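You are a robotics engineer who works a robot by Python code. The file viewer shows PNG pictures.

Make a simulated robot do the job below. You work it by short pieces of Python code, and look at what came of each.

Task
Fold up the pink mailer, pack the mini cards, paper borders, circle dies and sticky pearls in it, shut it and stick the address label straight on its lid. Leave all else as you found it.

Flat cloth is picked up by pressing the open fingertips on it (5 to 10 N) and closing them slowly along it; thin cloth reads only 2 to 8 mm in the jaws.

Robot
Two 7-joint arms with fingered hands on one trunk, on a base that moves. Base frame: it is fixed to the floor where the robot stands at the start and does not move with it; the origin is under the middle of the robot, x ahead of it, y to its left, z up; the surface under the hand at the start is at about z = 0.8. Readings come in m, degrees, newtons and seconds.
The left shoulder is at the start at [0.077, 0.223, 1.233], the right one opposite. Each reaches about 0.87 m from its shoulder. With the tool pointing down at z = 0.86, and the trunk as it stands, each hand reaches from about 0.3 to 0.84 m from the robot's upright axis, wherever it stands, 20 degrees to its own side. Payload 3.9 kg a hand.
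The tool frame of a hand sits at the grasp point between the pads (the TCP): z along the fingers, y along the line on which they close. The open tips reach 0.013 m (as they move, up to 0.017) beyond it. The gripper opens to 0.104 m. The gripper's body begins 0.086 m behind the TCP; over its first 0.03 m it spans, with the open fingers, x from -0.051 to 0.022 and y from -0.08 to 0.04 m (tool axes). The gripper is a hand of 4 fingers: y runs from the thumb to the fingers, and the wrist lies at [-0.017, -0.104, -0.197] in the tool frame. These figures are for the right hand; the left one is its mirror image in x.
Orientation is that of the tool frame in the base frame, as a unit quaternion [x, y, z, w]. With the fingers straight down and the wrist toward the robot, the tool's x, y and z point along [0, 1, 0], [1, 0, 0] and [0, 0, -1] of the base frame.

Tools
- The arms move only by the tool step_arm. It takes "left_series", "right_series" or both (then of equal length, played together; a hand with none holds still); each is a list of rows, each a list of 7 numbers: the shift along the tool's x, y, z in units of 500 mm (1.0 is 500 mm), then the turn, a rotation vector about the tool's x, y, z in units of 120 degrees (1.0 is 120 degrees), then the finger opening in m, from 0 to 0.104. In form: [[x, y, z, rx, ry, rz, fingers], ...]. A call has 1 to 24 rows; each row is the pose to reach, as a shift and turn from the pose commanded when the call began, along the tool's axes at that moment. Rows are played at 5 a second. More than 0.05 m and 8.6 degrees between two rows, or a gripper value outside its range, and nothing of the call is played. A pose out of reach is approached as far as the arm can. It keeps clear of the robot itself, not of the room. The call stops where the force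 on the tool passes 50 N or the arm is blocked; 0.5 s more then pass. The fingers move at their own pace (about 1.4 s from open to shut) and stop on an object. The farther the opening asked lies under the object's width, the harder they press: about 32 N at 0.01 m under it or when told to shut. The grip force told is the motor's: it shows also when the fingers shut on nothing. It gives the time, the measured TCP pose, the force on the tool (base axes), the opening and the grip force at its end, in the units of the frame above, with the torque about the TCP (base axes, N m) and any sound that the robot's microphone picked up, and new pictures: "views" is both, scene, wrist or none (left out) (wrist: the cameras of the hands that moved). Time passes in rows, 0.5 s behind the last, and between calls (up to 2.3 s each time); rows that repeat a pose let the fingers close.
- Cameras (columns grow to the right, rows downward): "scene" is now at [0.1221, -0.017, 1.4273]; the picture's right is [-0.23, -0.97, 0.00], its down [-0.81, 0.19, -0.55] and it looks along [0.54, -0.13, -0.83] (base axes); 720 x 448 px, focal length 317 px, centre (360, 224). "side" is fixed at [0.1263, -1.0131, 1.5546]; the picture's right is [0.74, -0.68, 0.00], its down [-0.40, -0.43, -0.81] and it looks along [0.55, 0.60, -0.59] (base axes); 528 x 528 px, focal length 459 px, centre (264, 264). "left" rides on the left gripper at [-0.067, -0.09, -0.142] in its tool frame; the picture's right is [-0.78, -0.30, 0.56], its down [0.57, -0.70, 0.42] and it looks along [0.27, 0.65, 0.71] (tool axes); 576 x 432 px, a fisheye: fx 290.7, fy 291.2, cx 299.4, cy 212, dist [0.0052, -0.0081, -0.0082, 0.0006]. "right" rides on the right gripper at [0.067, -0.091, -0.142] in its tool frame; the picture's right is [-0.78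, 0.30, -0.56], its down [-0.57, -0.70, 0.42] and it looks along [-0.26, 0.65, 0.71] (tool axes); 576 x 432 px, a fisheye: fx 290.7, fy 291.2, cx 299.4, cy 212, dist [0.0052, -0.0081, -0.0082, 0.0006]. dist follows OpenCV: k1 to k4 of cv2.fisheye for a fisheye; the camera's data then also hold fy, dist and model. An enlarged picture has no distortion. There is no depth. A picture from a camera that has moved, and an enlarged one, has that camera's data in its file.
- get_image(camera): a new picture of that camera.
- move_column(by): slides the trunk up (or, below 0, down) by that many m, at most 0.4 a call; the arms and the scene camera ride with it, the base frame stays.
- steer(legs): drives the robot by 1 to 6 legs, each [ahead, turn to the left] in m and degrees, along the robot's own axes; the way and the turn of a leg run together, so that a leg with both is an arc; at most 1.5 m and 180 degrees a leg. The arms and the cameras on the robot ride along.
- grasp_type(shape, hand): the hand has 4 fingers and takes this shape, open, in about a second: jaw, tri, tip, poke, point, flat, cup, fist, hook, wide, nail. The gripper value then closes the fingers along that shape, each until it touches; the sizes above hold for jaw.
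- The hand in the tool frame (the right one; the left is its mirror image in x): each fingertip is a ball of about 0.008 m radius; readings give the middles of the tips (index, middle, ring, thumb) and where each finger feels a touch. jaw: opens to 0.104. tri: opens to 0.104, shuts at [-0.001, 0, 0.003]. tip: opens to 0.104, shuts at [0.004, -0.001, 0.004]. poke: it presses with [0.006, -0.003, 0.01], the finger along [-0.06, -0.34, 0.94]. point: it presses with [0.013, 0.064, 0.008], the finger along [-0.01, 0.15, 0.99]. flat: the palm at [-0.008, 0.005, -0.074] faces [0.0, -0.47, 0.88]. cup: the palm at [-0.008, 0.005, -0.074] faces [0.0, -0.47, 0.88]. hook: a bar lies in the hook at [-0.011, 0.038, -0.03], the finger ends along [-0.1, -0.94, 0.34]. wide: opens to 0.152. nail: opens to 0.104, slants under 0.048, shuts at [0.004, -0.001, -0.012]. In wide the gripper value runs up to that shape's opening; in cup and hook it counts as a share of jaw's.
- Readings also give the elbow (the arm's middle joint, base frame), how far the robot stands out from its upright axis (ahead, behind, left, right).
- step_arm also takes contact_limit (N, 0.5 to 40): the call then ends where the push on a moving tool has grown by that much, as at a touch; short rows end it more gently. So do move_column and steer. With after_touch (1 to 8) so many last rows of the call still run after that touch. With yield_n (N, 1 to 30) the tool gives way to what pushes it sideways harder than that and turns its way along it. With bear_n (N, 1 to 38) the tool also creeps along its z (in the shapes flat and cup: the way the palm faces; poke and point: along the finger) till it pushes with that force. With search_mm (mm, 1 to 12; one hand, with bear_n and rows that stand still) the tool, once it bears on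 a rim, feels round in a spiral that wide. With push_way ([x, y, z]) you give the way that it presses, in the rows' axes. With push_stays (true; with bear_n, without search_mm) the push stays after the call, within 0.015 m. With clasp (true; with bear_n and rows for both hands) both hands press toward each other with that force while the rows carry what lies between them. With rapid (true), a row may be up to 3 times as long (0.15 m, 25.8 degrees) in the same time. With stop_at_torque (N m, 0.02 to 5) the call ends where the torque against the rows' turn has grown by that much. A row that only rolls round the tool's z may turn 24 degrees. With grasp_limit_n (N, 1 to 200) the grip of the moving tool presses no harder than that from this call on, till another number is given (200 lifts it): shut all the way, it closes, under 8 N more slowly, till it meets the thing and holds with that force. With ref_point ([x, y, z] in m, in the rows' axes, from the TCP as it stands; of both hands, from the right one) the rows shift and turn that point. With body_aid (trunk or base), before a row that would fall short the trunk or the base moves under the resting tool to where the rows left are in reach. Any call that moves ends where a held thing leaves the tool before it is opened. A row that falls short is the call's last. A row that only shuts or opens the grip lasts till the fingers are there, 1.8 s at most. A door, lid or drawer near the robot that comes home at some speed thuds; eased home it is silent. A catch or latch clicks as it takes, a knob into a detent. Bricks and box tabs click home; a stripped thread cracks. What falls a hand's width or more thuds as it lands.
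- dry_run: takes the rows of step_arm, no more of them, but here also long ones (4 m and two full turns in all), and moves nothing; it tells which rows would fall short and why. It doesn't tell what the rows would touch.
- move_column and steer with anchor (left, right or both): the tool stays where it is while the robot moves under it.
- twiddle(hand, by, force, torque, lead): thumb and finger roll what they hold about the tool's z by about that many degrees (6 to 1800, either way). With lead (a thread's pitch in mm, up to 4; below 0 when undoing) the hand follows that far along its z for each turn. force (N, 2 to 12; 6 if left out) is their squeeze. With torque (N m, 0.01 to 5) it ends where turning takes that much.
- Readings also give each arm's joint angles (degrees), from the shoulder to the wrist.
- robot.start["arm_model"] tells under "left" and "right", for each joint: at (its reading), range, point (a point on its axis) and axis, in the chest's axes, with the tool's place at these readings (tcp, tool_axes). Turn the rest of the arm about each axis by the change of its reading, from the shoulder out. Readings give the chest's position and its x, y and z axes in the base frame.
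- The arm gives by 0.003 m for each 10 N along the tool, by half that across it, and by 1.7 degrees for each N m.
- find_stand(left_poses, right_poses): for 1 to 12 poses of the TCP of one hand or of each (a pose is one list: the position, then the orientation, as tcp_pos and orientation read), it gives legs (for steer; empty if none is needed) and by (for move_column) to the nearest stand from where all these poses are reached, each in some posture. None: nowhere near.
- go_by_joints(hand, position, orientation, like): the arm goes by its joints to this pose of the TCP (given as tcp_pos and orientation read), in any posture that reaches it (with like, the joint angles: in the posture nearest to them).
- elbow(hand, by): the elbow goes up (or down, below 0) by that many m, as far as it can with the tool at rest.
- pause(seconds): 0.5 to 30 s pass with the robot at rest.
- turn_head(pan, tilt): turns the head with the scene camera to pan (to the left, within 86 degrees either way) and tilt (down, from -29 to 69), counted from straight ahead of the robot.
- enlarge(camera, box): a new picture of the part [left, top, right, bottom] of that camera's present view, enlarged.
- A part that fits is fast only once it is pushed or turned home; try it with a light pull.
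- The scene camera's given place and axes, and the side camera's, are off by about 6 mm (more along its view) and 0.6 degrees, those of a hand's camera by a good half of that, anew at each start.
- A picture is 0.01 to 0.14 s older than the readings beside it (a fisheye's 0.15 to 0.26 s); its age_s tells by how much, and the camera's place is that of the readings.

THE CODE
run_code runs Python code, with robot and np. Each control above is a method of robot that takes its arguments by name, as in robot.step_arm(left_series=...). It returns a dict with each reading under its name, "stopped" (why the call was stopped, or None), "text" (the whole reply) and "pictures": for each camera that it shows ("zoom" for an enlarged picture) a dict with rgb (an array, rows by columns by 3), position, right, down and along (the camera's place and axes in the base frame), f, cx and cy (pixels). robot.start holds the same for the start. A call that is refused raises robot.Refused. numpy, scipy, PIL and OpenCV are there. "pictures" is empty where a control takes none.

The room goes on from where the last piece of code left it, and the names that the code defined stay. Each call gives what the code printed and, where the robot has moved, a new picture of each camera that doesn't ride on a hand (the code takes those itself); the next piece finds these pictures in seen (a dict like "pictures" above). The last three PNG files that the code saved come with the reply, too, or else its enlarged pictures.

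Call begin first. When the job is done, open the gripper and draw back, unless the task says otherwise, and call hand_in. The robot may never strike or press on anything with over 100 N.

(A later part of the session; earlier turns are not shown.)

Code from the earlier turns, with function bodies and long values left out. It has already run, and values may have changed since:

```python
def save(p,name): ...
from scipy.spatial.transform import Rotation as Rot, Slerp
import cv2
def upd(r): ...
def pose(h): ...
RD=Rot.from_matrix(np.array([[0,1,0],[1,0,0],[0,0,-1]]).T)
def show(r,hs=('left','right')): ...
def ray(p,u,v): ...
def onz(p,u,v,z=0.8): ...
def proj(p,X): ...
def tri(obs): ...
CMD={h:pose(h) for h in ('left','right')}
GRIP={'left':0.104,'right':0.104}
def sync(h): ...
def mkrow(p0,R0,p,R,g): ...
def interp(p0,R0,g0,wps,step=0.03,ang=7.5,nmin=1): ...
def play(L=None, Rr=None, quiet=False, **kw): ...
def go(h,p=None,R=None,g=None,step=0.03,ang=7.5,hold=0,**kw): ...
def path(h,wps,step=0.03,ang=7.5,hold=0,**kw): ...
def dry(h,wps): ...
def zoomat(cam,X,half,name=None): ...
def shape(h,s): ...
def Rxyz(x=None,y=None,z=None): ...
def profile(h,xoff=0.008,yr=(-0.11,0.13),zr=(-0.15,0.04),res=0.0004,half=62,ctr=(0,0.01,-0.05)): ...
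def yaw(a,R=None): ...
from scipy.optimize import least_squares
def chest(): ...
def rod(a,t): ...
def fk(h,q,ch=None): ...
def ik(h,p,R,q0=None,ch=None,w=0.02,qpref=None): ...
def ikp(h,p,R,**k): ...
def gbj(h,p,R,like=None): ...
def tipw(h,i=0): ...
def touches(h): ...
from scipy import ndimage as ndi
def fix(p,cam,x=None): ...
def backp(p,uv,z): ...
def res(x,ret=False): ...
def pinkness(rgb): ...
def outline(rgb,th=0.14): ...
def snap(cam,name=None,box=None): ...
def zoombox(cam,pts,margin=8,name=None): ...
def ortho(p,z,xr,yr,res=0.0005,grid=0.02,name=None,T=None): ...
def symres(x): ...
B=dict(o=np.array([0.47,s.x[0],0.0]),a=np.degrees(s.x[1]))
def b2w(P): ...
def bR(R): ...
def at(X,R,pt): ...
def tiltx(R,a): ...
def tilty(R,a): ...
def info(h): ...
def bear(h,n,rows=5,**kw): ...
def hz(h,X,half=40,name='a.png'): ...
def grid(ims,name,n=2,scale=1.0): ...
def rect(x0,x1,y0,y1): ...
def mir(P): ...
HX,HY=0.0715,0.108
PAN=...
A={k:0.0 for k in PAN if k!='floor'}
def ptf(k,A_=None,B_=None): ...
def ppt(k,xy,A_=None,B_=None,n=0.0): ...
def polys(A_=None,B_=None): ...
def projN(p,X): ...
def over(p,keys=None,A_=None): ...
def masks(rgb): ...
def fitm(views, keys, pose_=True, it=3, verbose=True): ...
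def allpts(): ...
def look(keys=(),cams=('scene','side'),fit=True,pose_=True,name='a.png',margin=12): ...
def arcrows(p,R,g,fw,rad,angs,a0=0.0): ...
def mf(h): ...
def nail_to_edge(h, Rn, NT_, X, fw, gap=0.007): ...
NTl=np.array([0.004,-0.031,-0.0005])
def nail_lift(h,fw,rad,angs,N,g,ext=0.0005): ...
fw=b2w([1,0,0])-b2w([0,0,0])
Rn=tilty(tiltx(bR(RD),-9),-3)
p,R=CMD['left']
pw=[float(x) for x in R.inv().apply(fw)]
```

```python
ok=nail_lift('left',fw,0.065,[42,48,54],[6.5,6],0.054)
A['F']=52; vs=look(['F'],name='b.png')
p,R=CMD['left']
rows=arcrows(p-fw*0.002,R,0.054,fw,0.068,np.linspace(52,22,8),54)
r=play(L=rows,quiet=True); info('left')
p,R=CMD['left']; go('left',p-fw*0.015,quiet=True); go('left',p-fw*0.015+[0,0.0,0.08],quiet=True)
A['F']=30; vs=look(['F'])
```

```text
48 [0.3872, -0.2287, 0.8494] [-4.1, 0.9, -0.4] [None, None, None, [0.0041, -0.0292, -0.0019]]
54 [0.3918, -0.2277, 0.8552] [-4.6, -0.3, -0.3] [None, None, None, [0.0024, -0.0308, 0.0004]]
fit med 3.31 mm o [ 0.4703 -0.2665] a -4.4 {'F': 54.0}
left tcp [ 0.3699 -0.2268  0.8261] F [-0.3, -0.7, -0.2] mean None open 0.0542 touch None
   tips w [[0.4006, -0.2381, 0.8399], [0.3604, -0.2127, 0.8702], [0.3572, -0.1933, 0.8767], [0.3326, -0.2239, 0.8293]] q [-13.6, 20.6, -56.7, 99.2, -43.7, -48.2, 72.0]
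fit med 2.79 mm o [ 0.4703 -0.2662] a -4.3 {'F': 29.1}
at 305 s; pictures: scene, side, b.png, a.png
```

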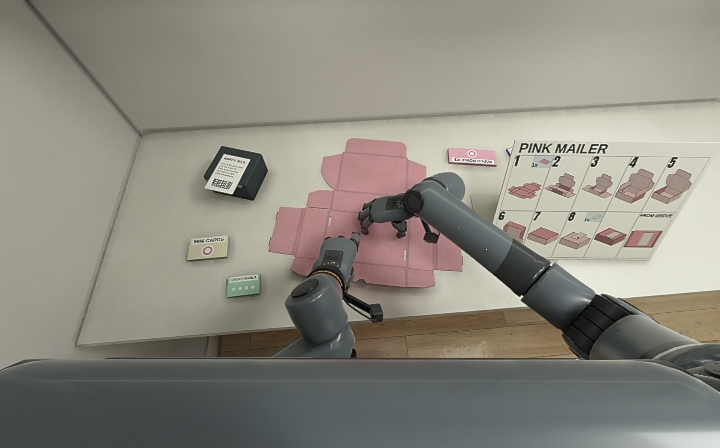

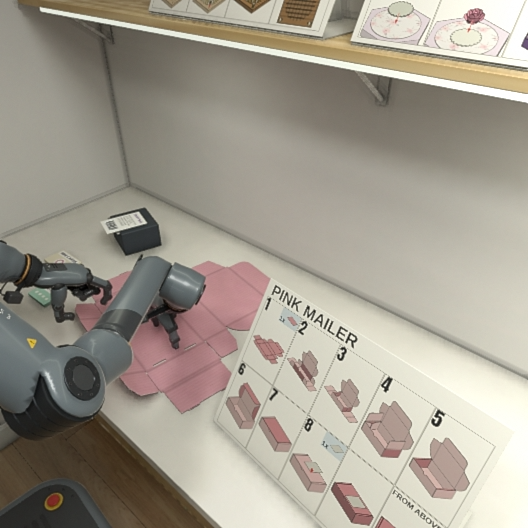

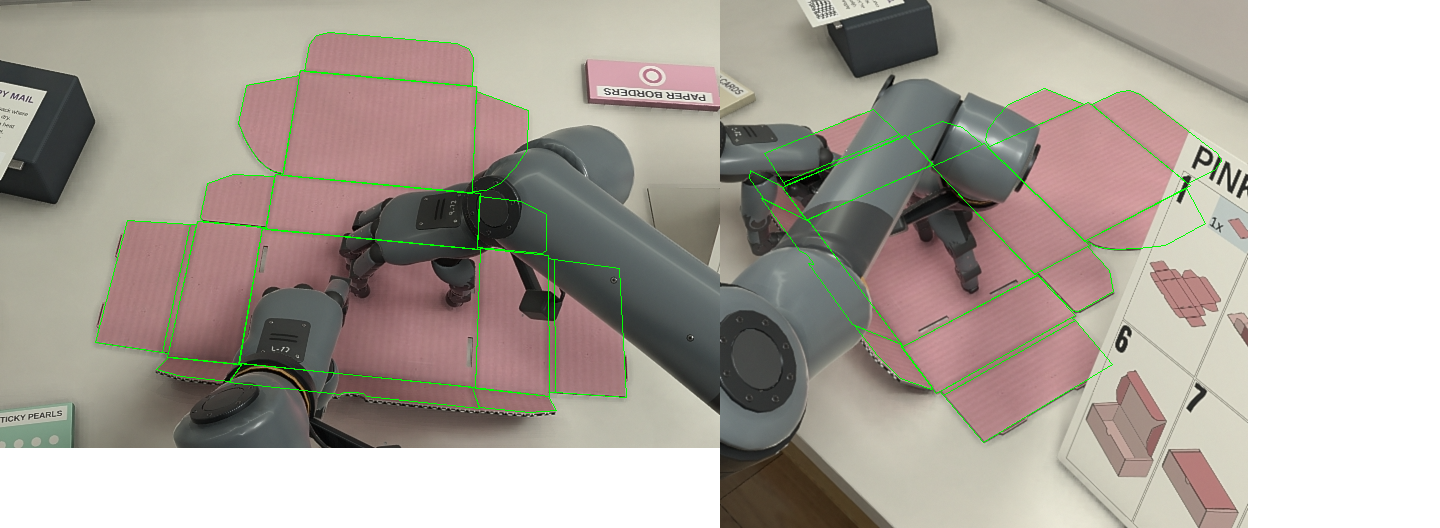

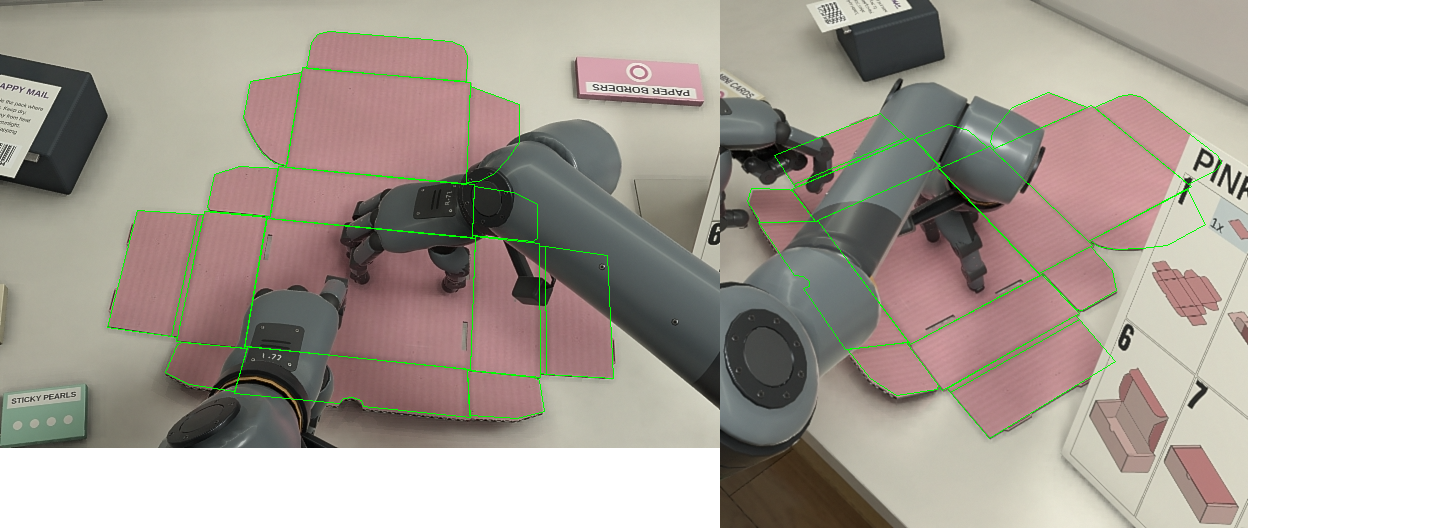

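```python
TH=0.0025
def ballpath(k,xy,angs,rb=0.008,extra={}):
    out=[]
    for a in angs:
        A_=dict(A); A_[k]=a; A_.update(extra); out.append(ppt(k,xy,A_,n=-(TH+rb)))
    return out
def rows_for(h,pts,R,tip,g=None): 
    return [(at(X,R,tip),R,GRIP[h] if g is None else g) for X in pts]
def P_(h,rows,**kw): return play(**{('L' if h=='left' else 'Rr'):rows},**kw)
Rn=tiltx(bR(RD),-5); TB=np.array([0.0,-0.031,-0.013])
xy=(-HX-0.054,0.07)
X0=ballpath('F',xy,[26])[0]; print(X0)
go('left',at(X0-fw*0.03+[0,0,0.06],Rn,TB),Rn,g=0.045,quiet=True)
go('left',at(X0-fw*0.03,Rn,TB),Rn,quiet=True)
go('left',at(X0,Rn,TB),Rn,step=0.006,quiet=True,hold=1); info('left')
for lo,hi in [(30,50),(55,70),(75,90),(94,106)]:
    rows=rows_for('left',ballpath('F',xy,np.linspace(lo,hi,5)),Rn,TB)
    r=play(L=rows+[rows[-1]]*3,quiet=True); print(hi,r['left_tcp_pos'],mf('left'),r.get('left_touch'),mf('right'))
A['F']=104; vs=look(['F'],cams=('scene','side','right'))
```

```text
[ 0.3512 -0.1871  0.8172]
left tcp [ 0.3846 -0.19    0.8092] F [-1.8, -0.3, -0.5] mean None open 0.0445 touch [None, None, None, [-0.0018, -0.0269, -0.0184]]
   tips w [[0.4116, -0.2019, 0.8244], [0.3782, -0.1781, 0.8545], [0.3753, -0.1584, 0.8622], [0.3525, -0.188, 0.8193]] q [-11.3, 22.5, -53.7, 98.2, -35.5, -48.5, 66.6]
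50 [0.3954, -0.1912, 0.8258] [-1.93 -0.37 -3.92] [None, None, None, [0.0006, -0.0268, -0.0162]] [ 2.04 -0.06 27.91]
70 [0.4103, -0.191, 0.8396] [-3.79 -0.26 -3.57] [None, None, None, [-0.0012, -0.0246, -0.015]] [ 2.36 -0.45 27.85]
90 [0.4277, -0.1934, 0.8472] [-3.39  0.15 -1.6 ] [None, None, None, [-0.0003, -0.0252, -0.0117]] [ 2.35 -0.6  27.74]
106 [0.441, -0.1941, 0.8486] [-4.23  0.66 -0.55] [None, None, None, [0.005, -0.0254, -0.005]] [ 2.24 -0.05 27.69]
fit med 1.25 mm o [ 0.4706 -0.266 ] a -4.3 {'F': 105.8}
at 315 s; pictures: scene, side, a.png
```

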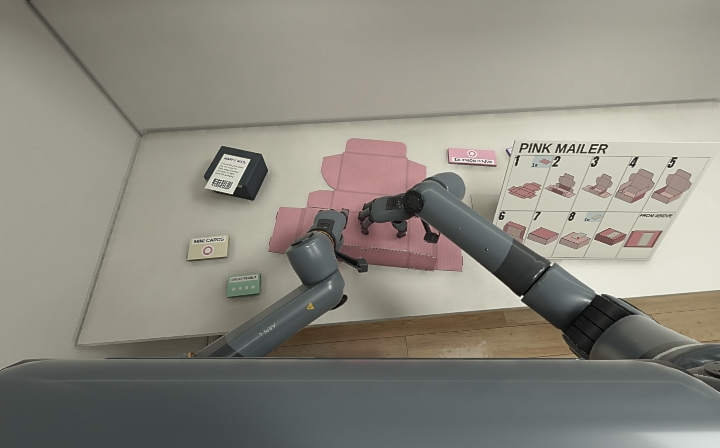

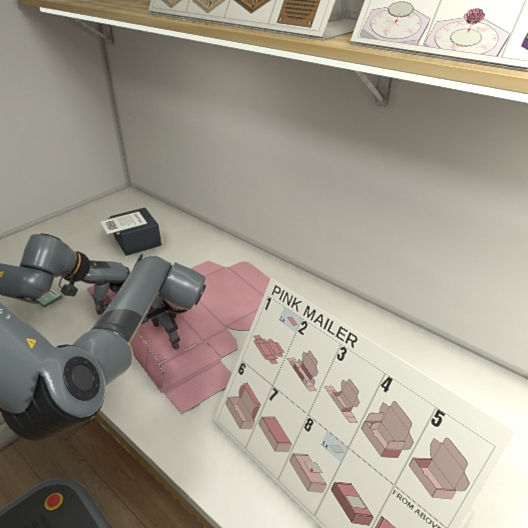

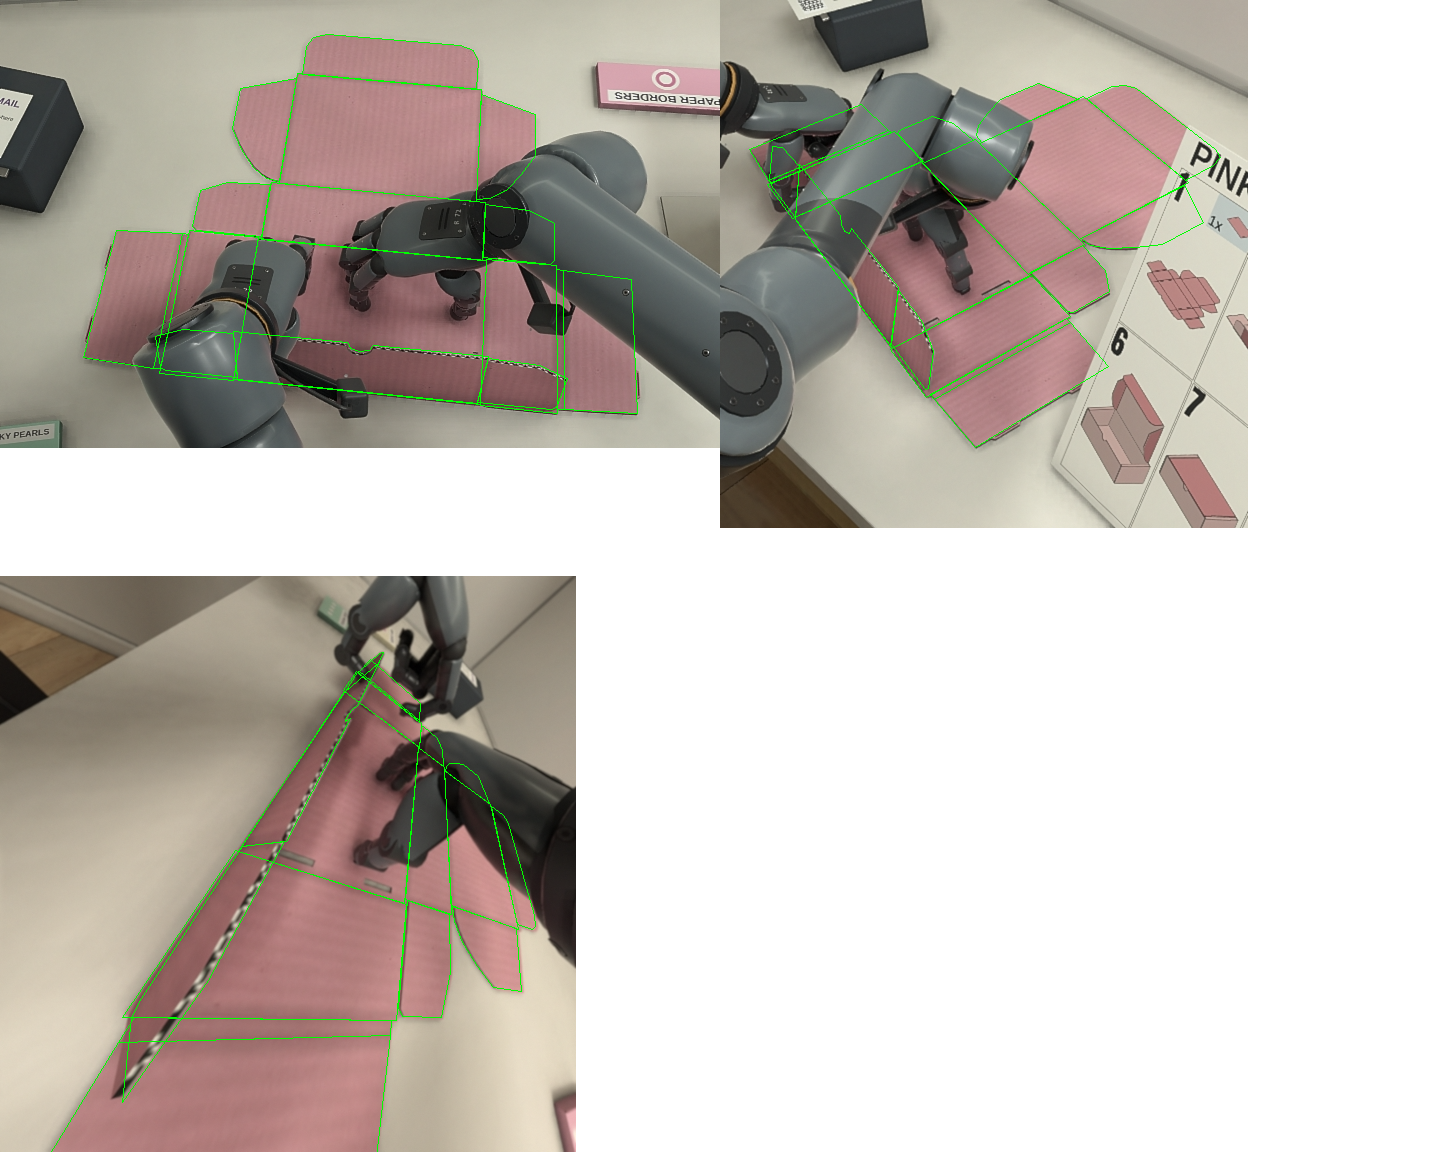

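```python
for i in range(2):
    r=upd(robot.pause(seconds=4)); print(mf('left'),r['left_tcp_pos'])
rows=rows_for('left',ballpath('F',xy,np.linspace(102,66,7)),Rn,TB)
r=play(L=rows+[rows[-1]]*3,quiet=True); info('left')
def edgepts(rgb):
    a=rgb.astype(float); k=pinkness(rgb); pk=(k>0.17)&(a.sum(2)>120)&(a[...,2]>a[...,1]*0.9)
    _,bg=masks(rgb); pk=ndi.binary_opening(pk)
    e=pk&~ndi.binary_erosion(pk)&ndi.binary_dilation(ndi.binary_opening(bg,iterations=2),iterations=3)
    cl=cv2.morphologyEx(pk.astype('uint8'),cv2.MORPH_CLOSE,np.ones((7,7),'uint8'))>0
    thin=cl&~pk&~ndi.binary_dilation(~cl,iterations=2)
    lab,n=ndi.label(thin,np.ones((3,3))); cnt=np.bincount(lab.ravel()); thin&=cnt[lab]>8
    return e,thin
def fitm(views,keys,pose_=True,it=3,verbose=True,off=-0.001,sub=None):
    pts=[]
    for p in views:
        e,thin=edgepts(p['rgb']); uvs=[]
        for m in (e,thin):
            v,u=np.nonzero(m); uv=np.c_[u,v]+0.5; uvs.append(uv[::max(1,len(uv)//250)])
        pts.append(np.concatenate(uvs))
    def unp(x):
        A_=dict(A); B_=dict(B); A_.update({k:x[3+i] for i,k in enumerate(keys)})
        if pose_: B_['o']=B['o']+np.array([x[0],x[1],0])/1000; B_['a']=B['a']+x[2]
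        return A_,B_
    def f(x):
        A_,B_=unp(x); PP=polys(A_,B_,off); a=np.concatenate(list(PP.values())); b=np.concatenate([np.roll(P,-1,0) for P in PP.values()]); out=[]
        for p,uv in zip(views,pts):
            ua,ub=projN(p,a),projN(p,b); e=ub-ua; t=np.clip(((uv[:,None]-ua)*e).sum(2)/((e*e).sum(1)+1e-9),0,1)
            d=np.linalg.norm(uv[:,None]-ua-t[...,None]*e,axis=2).min(1)
            out.append(d*np.linalg.norm(B['o']+[0,0,0.82]-p['position'])/p['f']*1000)
        return np.r_[np.concatenate(out),(x-x0)*0.02]
    x0=np.r_[0,0,0,[A[k] for k in keys]]; x=x0
    for fs in (6,2,1)[3-it:]: s=least_squares(f,x+1e-3,loss='cauchy',f_scale=fs,diff_step=None,max_nfev=25); x=s.x
    A_,B_=unp(x); A.update(A_); B.update(B_)
    if verbose: print('fit med %.2f mm'%np.median(s.fun),'o',B['o'][:2],'a %.1f'%B['a'],{k:round(float(A[k]),1) for k in keys})
def polys(A_=None,B_=None,off=-0.001):
    out={}
    for k in PAN:
        R,t=ptf(k,A_,B_); P=np.array(PAN[k][3]); out[k]=np.c_[P,np.full(len(P),off)]@R.T+t
    return out
A['F']=82; vs=look(['F'],cams=('scene','side','right'))
```

```text
[-3.16  0.37 -0.12] [0.4414, -0.1946, 0.8491]
[-2.15 -0.21  1.07] [0.4412, -0.1944, 0.8486]
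left tcp [ 0.4074 -0.1925  0.8379] F [-0.3, -0.3, 0.1] mean [-0.11, -0.16, -0.18] open 0.0455 touch None
   tips w [[0.4344, -0.2044, 0.8531], [0.401, -0.1806, 0.8832], [0.3981, -0.1609, 0.8909], [0.375, -0.1896, 0.8481]] q [-8.9, 22.2, -52.7, 102.3, -30.2, -52.9, 61.5]
fit med 2.19 mm o [ 0.4706 -0.2608] a -4.5 {'F': 82.2}
at 325 s; pictures: scene, side, a.png
```

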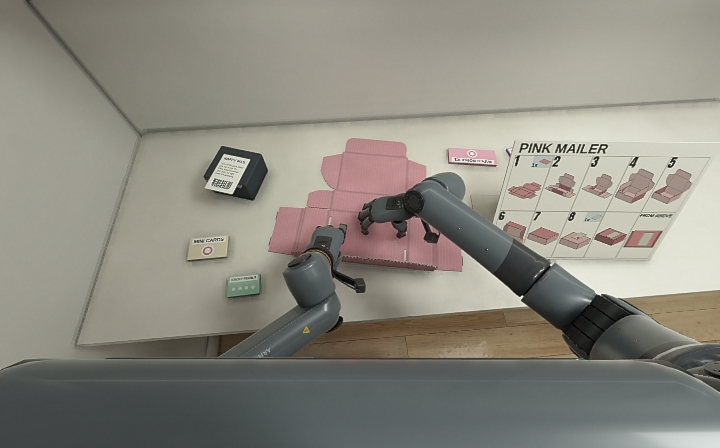

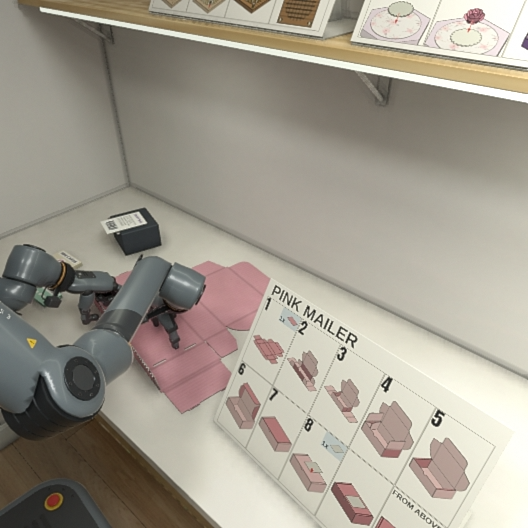

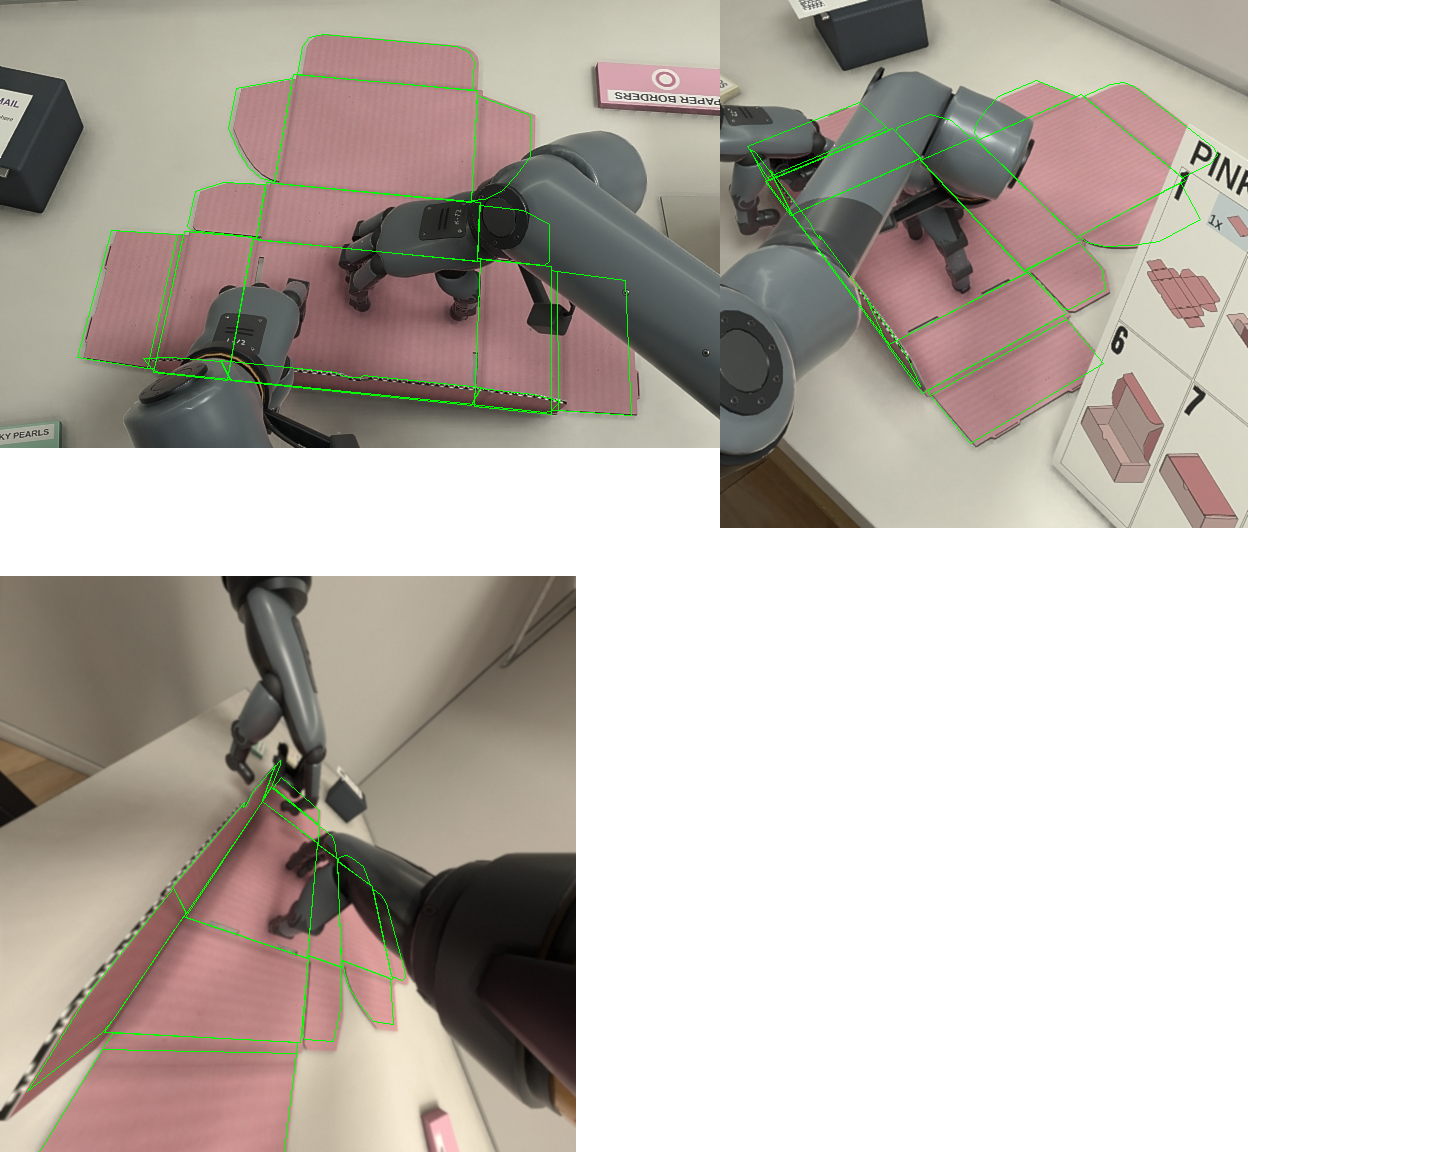

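```python
for i,(sx,sy) in enumerate([(1,1),(1,-1),(-1,1),(-1,-1)]):
    PAN['slot%d'%i]=('floor',(0,0),(1,0),rect(sx*0.023,sx*0.052,sy*0.0995,sy*0.104)); A['slot%d'%i]=0.0
B['o'][:2]=[0.4706,-0.266]; B['a']=-4.3
fitm(vs,['F'],it=2)
rows=rows_for('left',ballpath('F',xy,np.r_[np.linspace(74,108,7),110,112]),Rn,TB)
r=play(L=rows+[rows[-1]]*4,quiet=True); info('left')
A['F']=112; vs=look(['F'],cams=('scene','side','right'),pose_=False,name='b.png')
rows=rows_for('left',ballpath('F',xy,np.linspace(106,70,7)),Rn,TB)
r=play(L=rows,quiet=True)
p,R=CMD['left']; go('left',p+[0,0,0.07],quiet=True); go('left',[0.45,-0.08,0.95],quiet=True)
A['F']=88; vs=look(['F'],cams=('scene','side','right'),pose_=False)
```

```text
fit med 1.30 mm o [ 0.4703 -0.2659] a -4.4 {'F': 82.2}
left tcp [ 0.4492 -0.1935  0.847 ] F [-3.0, -0.2, -0.9] mean [-2.86, 0.27, 0.05] open 0.0447 touch [None, None, None, [0.0042, -0.0243, -0.0044]]
   tips w [[0.4762, -0.2054, 0.8622], [0.4428, -0.1816, 0.8923], [0.4399, -0.1619, 0.9], [0.4169, -0.191, 0.8574]] q [-2.7, 20.2, -51.1, 99.2, -24.7, -54.4, 58.8]
fit med 1.15 mm o [ 0.4703 -0.2659] a -4.4 {'F': 113.0}
fit med 1.24 mm o [ 0.4703 -0.2659] a -4.4 {'F': 84.9}
at 332 s; pictures: scene, side, b.png, a.png
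```

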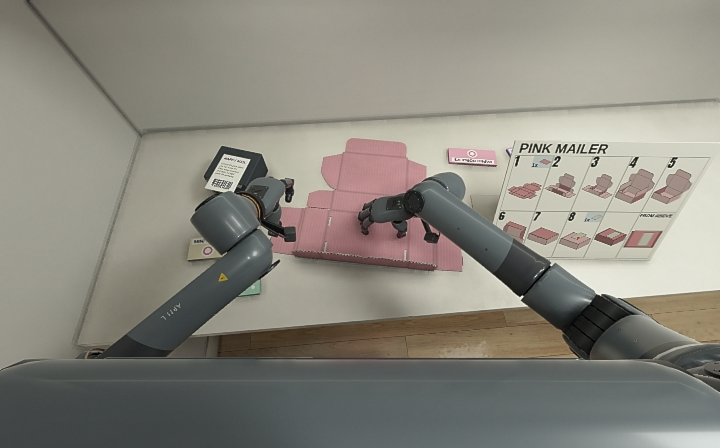

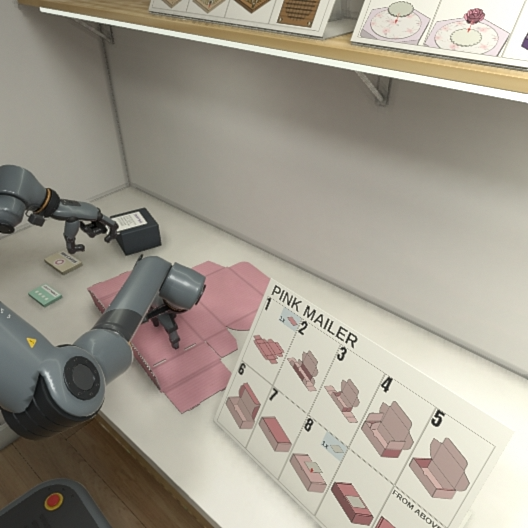

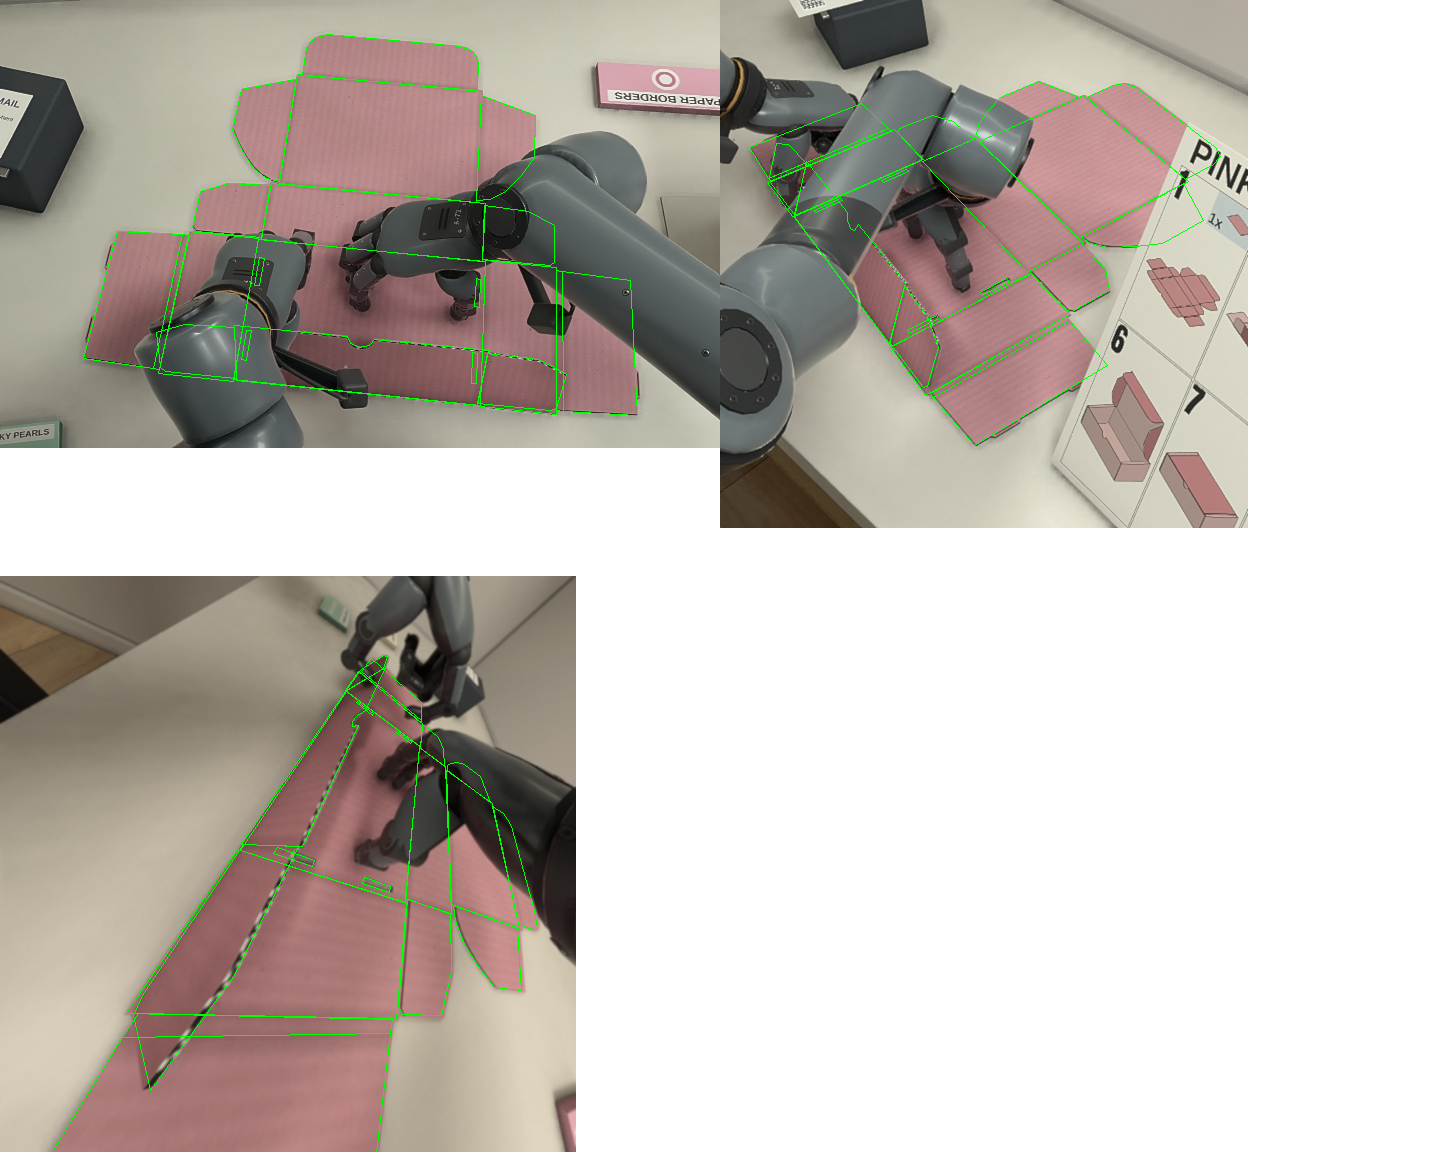

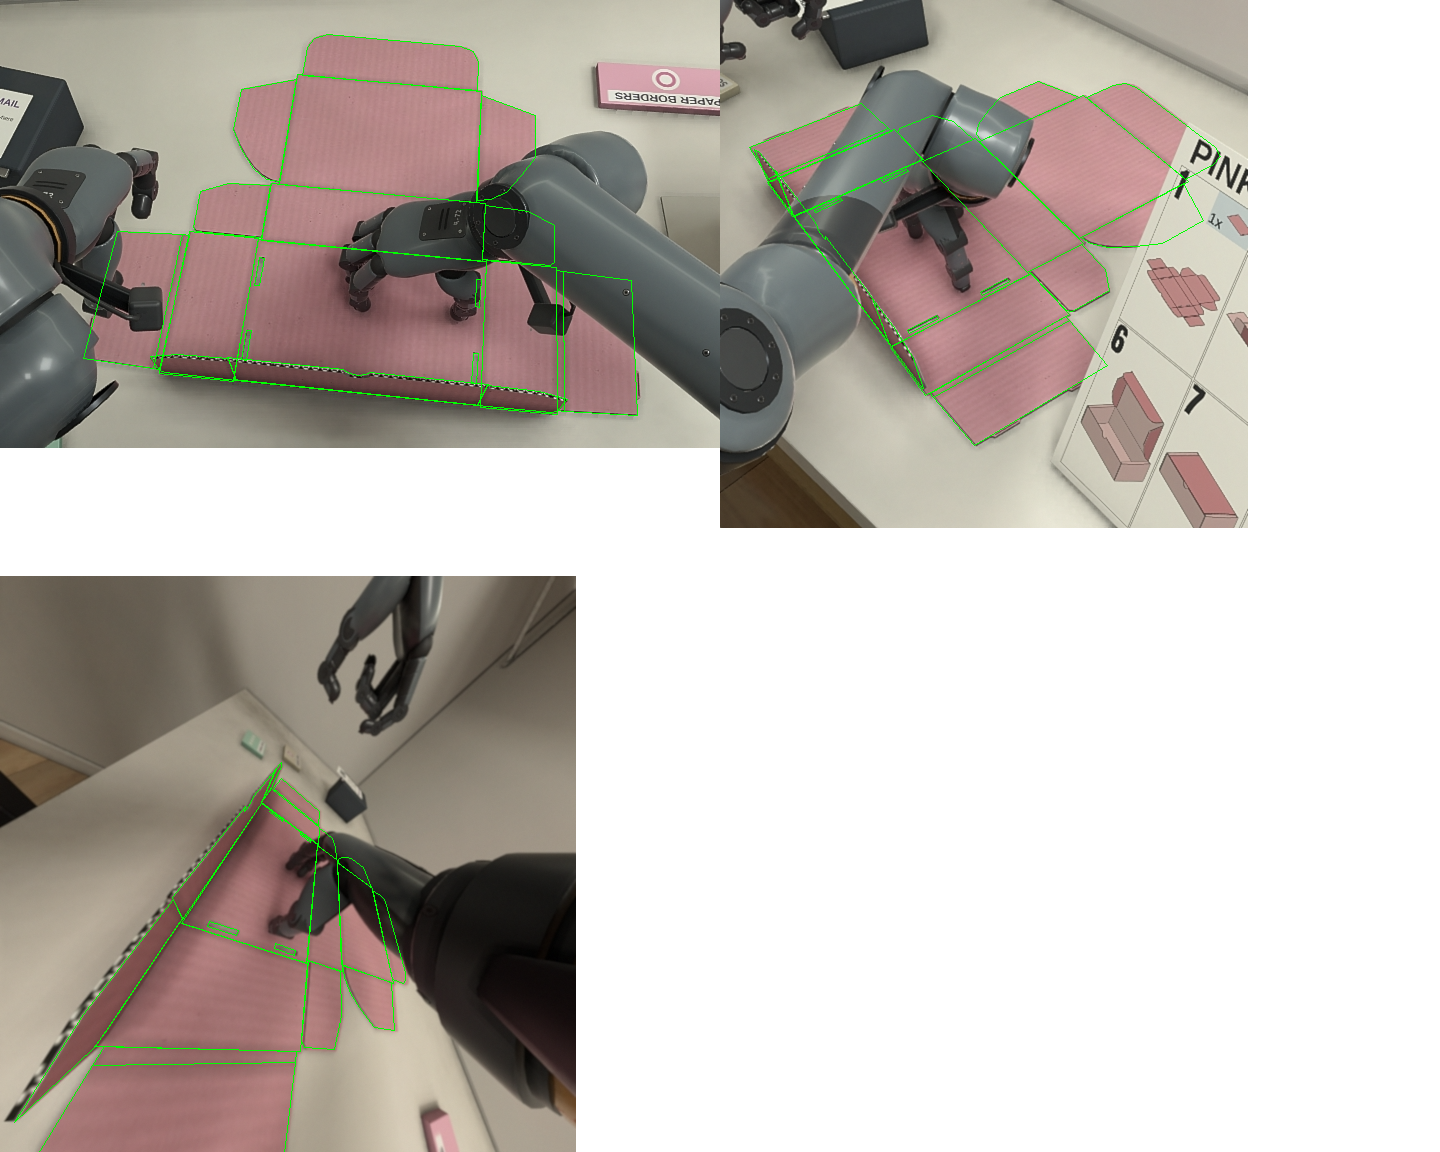

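```python
X0=ballpath('F',xy,[72])[0]
go('left',at(X0+[0,0,0.07],Rn,TB),Rn,quiet=True); go('left',at(X0,Rn,TB),Rn,quiet=True)
rows=rows_for('left',ballpath('F',xy,np.r_[np.linspace(76,108,7),110,112]),Rn,TB)
r=play(L=rows+[rows[-1]]*4,quiet=True); info('left')
for i in range(3):
    r=upd(robot.pause(seconds=4)); print(mf('left'),r['left_tcp_pos'])
rows=rows_for('left',ballpath('F',xy,np.linspace(106,72,7)),Rn,TB)
r=play(L=rows+[rows[-1]]*4,quiet=True); print(mf('left'))
p,R=CMD['left']; go('left',p+[0,0,0.07],quiet=True); go('left',[0.45,-0.08,0.95],quiet=True)
vs=look(['F'],cams=('scene','side','right'),pose_=False,name='x.png')
upd(robot.pause(seconds=10))
vs=look(['F'],cams=('scene','side','right'),pose_=False,name='x.png')
```

```text
left tcp [ 0.4491 -0.195   0.8469] F [-2.4, -0.8, -0.2] mean [-2.64, -0.56, 0.53] open 0.0448 touch [None, None, None, [0.0055, -0.0245, -0.0044]]
   tips w [[0.476, -0.207, 0.8622], [0.4427, -0.1832, 0.8922], [0.4398, -0.1634, 0.8999], [0.4166, -0.1922, 0.8573]] q [-2.4, 20.4, -51.3, 99.2, -24.6, -54.5, 59.1]
[-2.04  0.15  0.79] [0.4491, -0.1947, 0.8472]
[-2.43  0.15  0.29] [0.4491, -0.1953, 0.847]
[-2.26 -0.02  0.34] [0.4486, -0.1957, 0.8467]
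[ 0.12  0.16 -0.37]
fit med 1.28 mm o [ 0.4703 -0.2659] a -4.4 {'F': 89.6}
fit med 1.22 mm o [ 0.4703 -0.2659] a -4.4 {'F': 89.6}
at 364 s; pictures: scene, side, x.png
```

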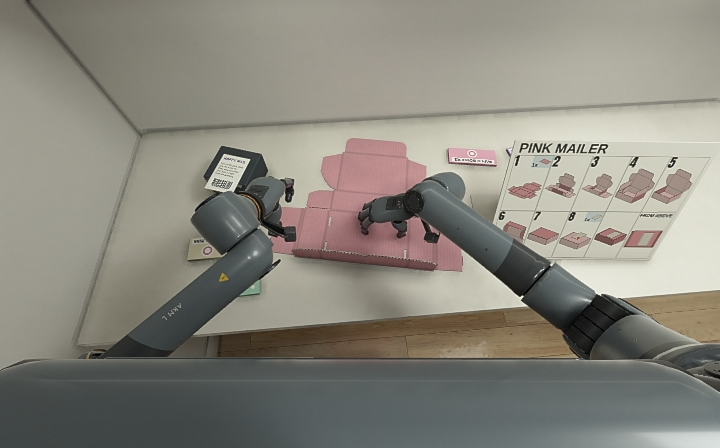

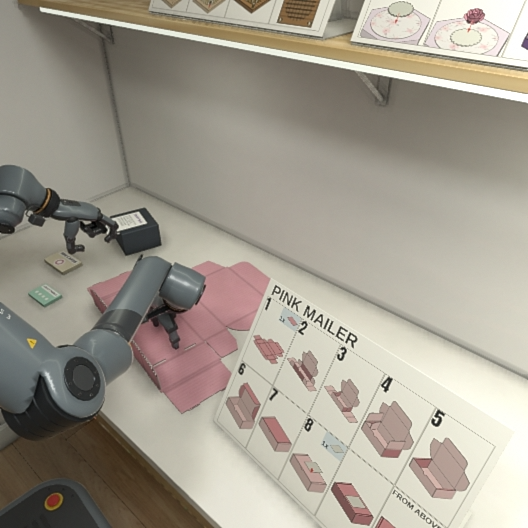

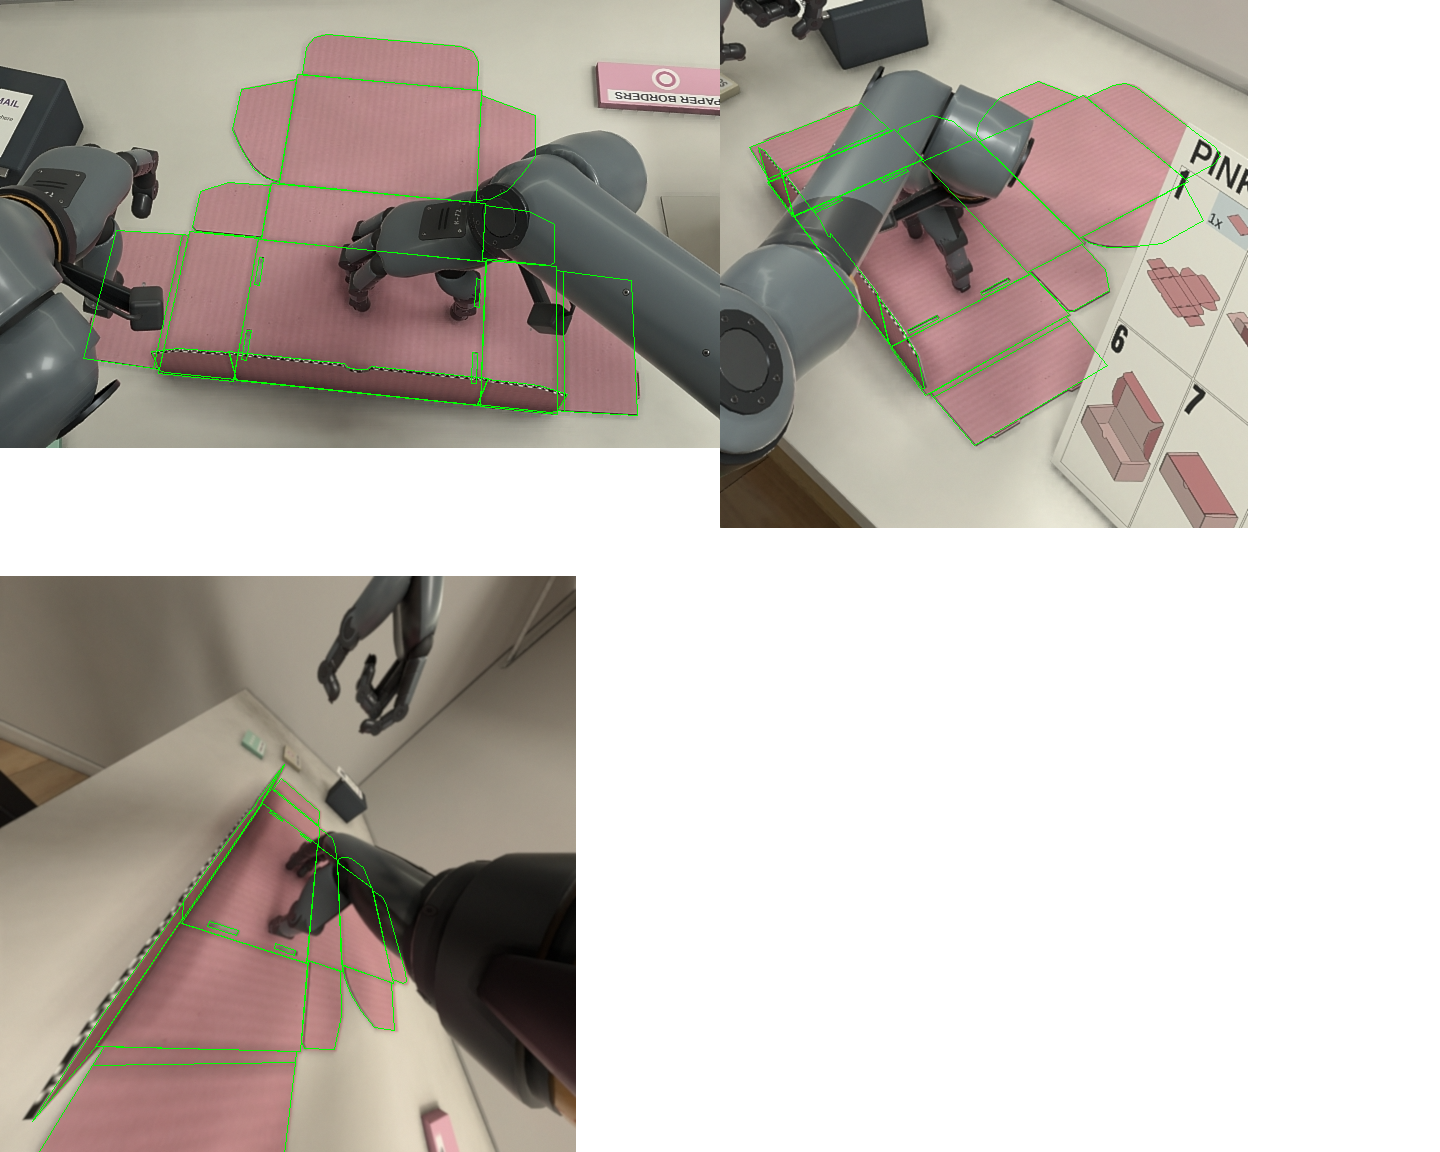

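```python
def drag(h,dxy,da,N=8,n=None):
    p,R=CMD[h]; c=B['o'].copy(); n=n or max(4,int(np.linalg.norm(dxy)/0.006),int(abs(da)/1.5))
    rows=[]
    for t in np.linspace(0,1,n+1)[1:]:
        Q=Rot.from_euler('z',da*t,degrees=True); rows.append((Q.apply(p-c)+c+np.r_[np.array(dxy)*t,0],Q*R,GRIP[h]))
    r=P_(h,rows,bear_n=N,push_stays=True)
    B['o']=c+np.r_[dxy,0]; B['a']+=da
r=bear('right',8,rows=8,quiet=True); info('right')
drag('right',[-0.055,0.004],-1.5)
go('left',[0.42,0.06,1.05],quiet=True)
vs=look(['F'],cams=('scene','side'))
zP=snap('scene',None,[170,130,330,310]); ortho(zP,0.811,(0.27,0.56),(-0.04,0.22),res=0.0004,name='b.png');
```

```text
right tcp [ 0.4835 -0.3082  0.8146] F [2.5, 0.3, 8.4] mean [2.68, 0.52, 10.4] open 0.0698 touch [[0.0147, 0.046, 0.0125], [-0.0079, 0.0429, 0.0138], None, [0.0043, -0.049, 0.0123]]
   tips w [[0.4805, -0.2638, 0.81], [0.5021, -0.2684, 0.8121], [0.5239, -0.2719, 0.8153], [0.4758, -0.3509, 0.8115]] q [16.5, 29.3, -43.1, 89.5, 59.1, -53.5, -47.2]
t 367.9 stopped: None
  right p [0.4273, -0.3049, 0.8154] q [0.105, 0.994, 0.003, 0.003] F [1.9, 0.1, 8.1] open 0.0695 grip 0.3
fit med 1.46 mm o [ 0.4711 -0.2659] a -4.4 {'F': 229.2}
at 370 s; pictures: scene, side, a.png, b.png
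```

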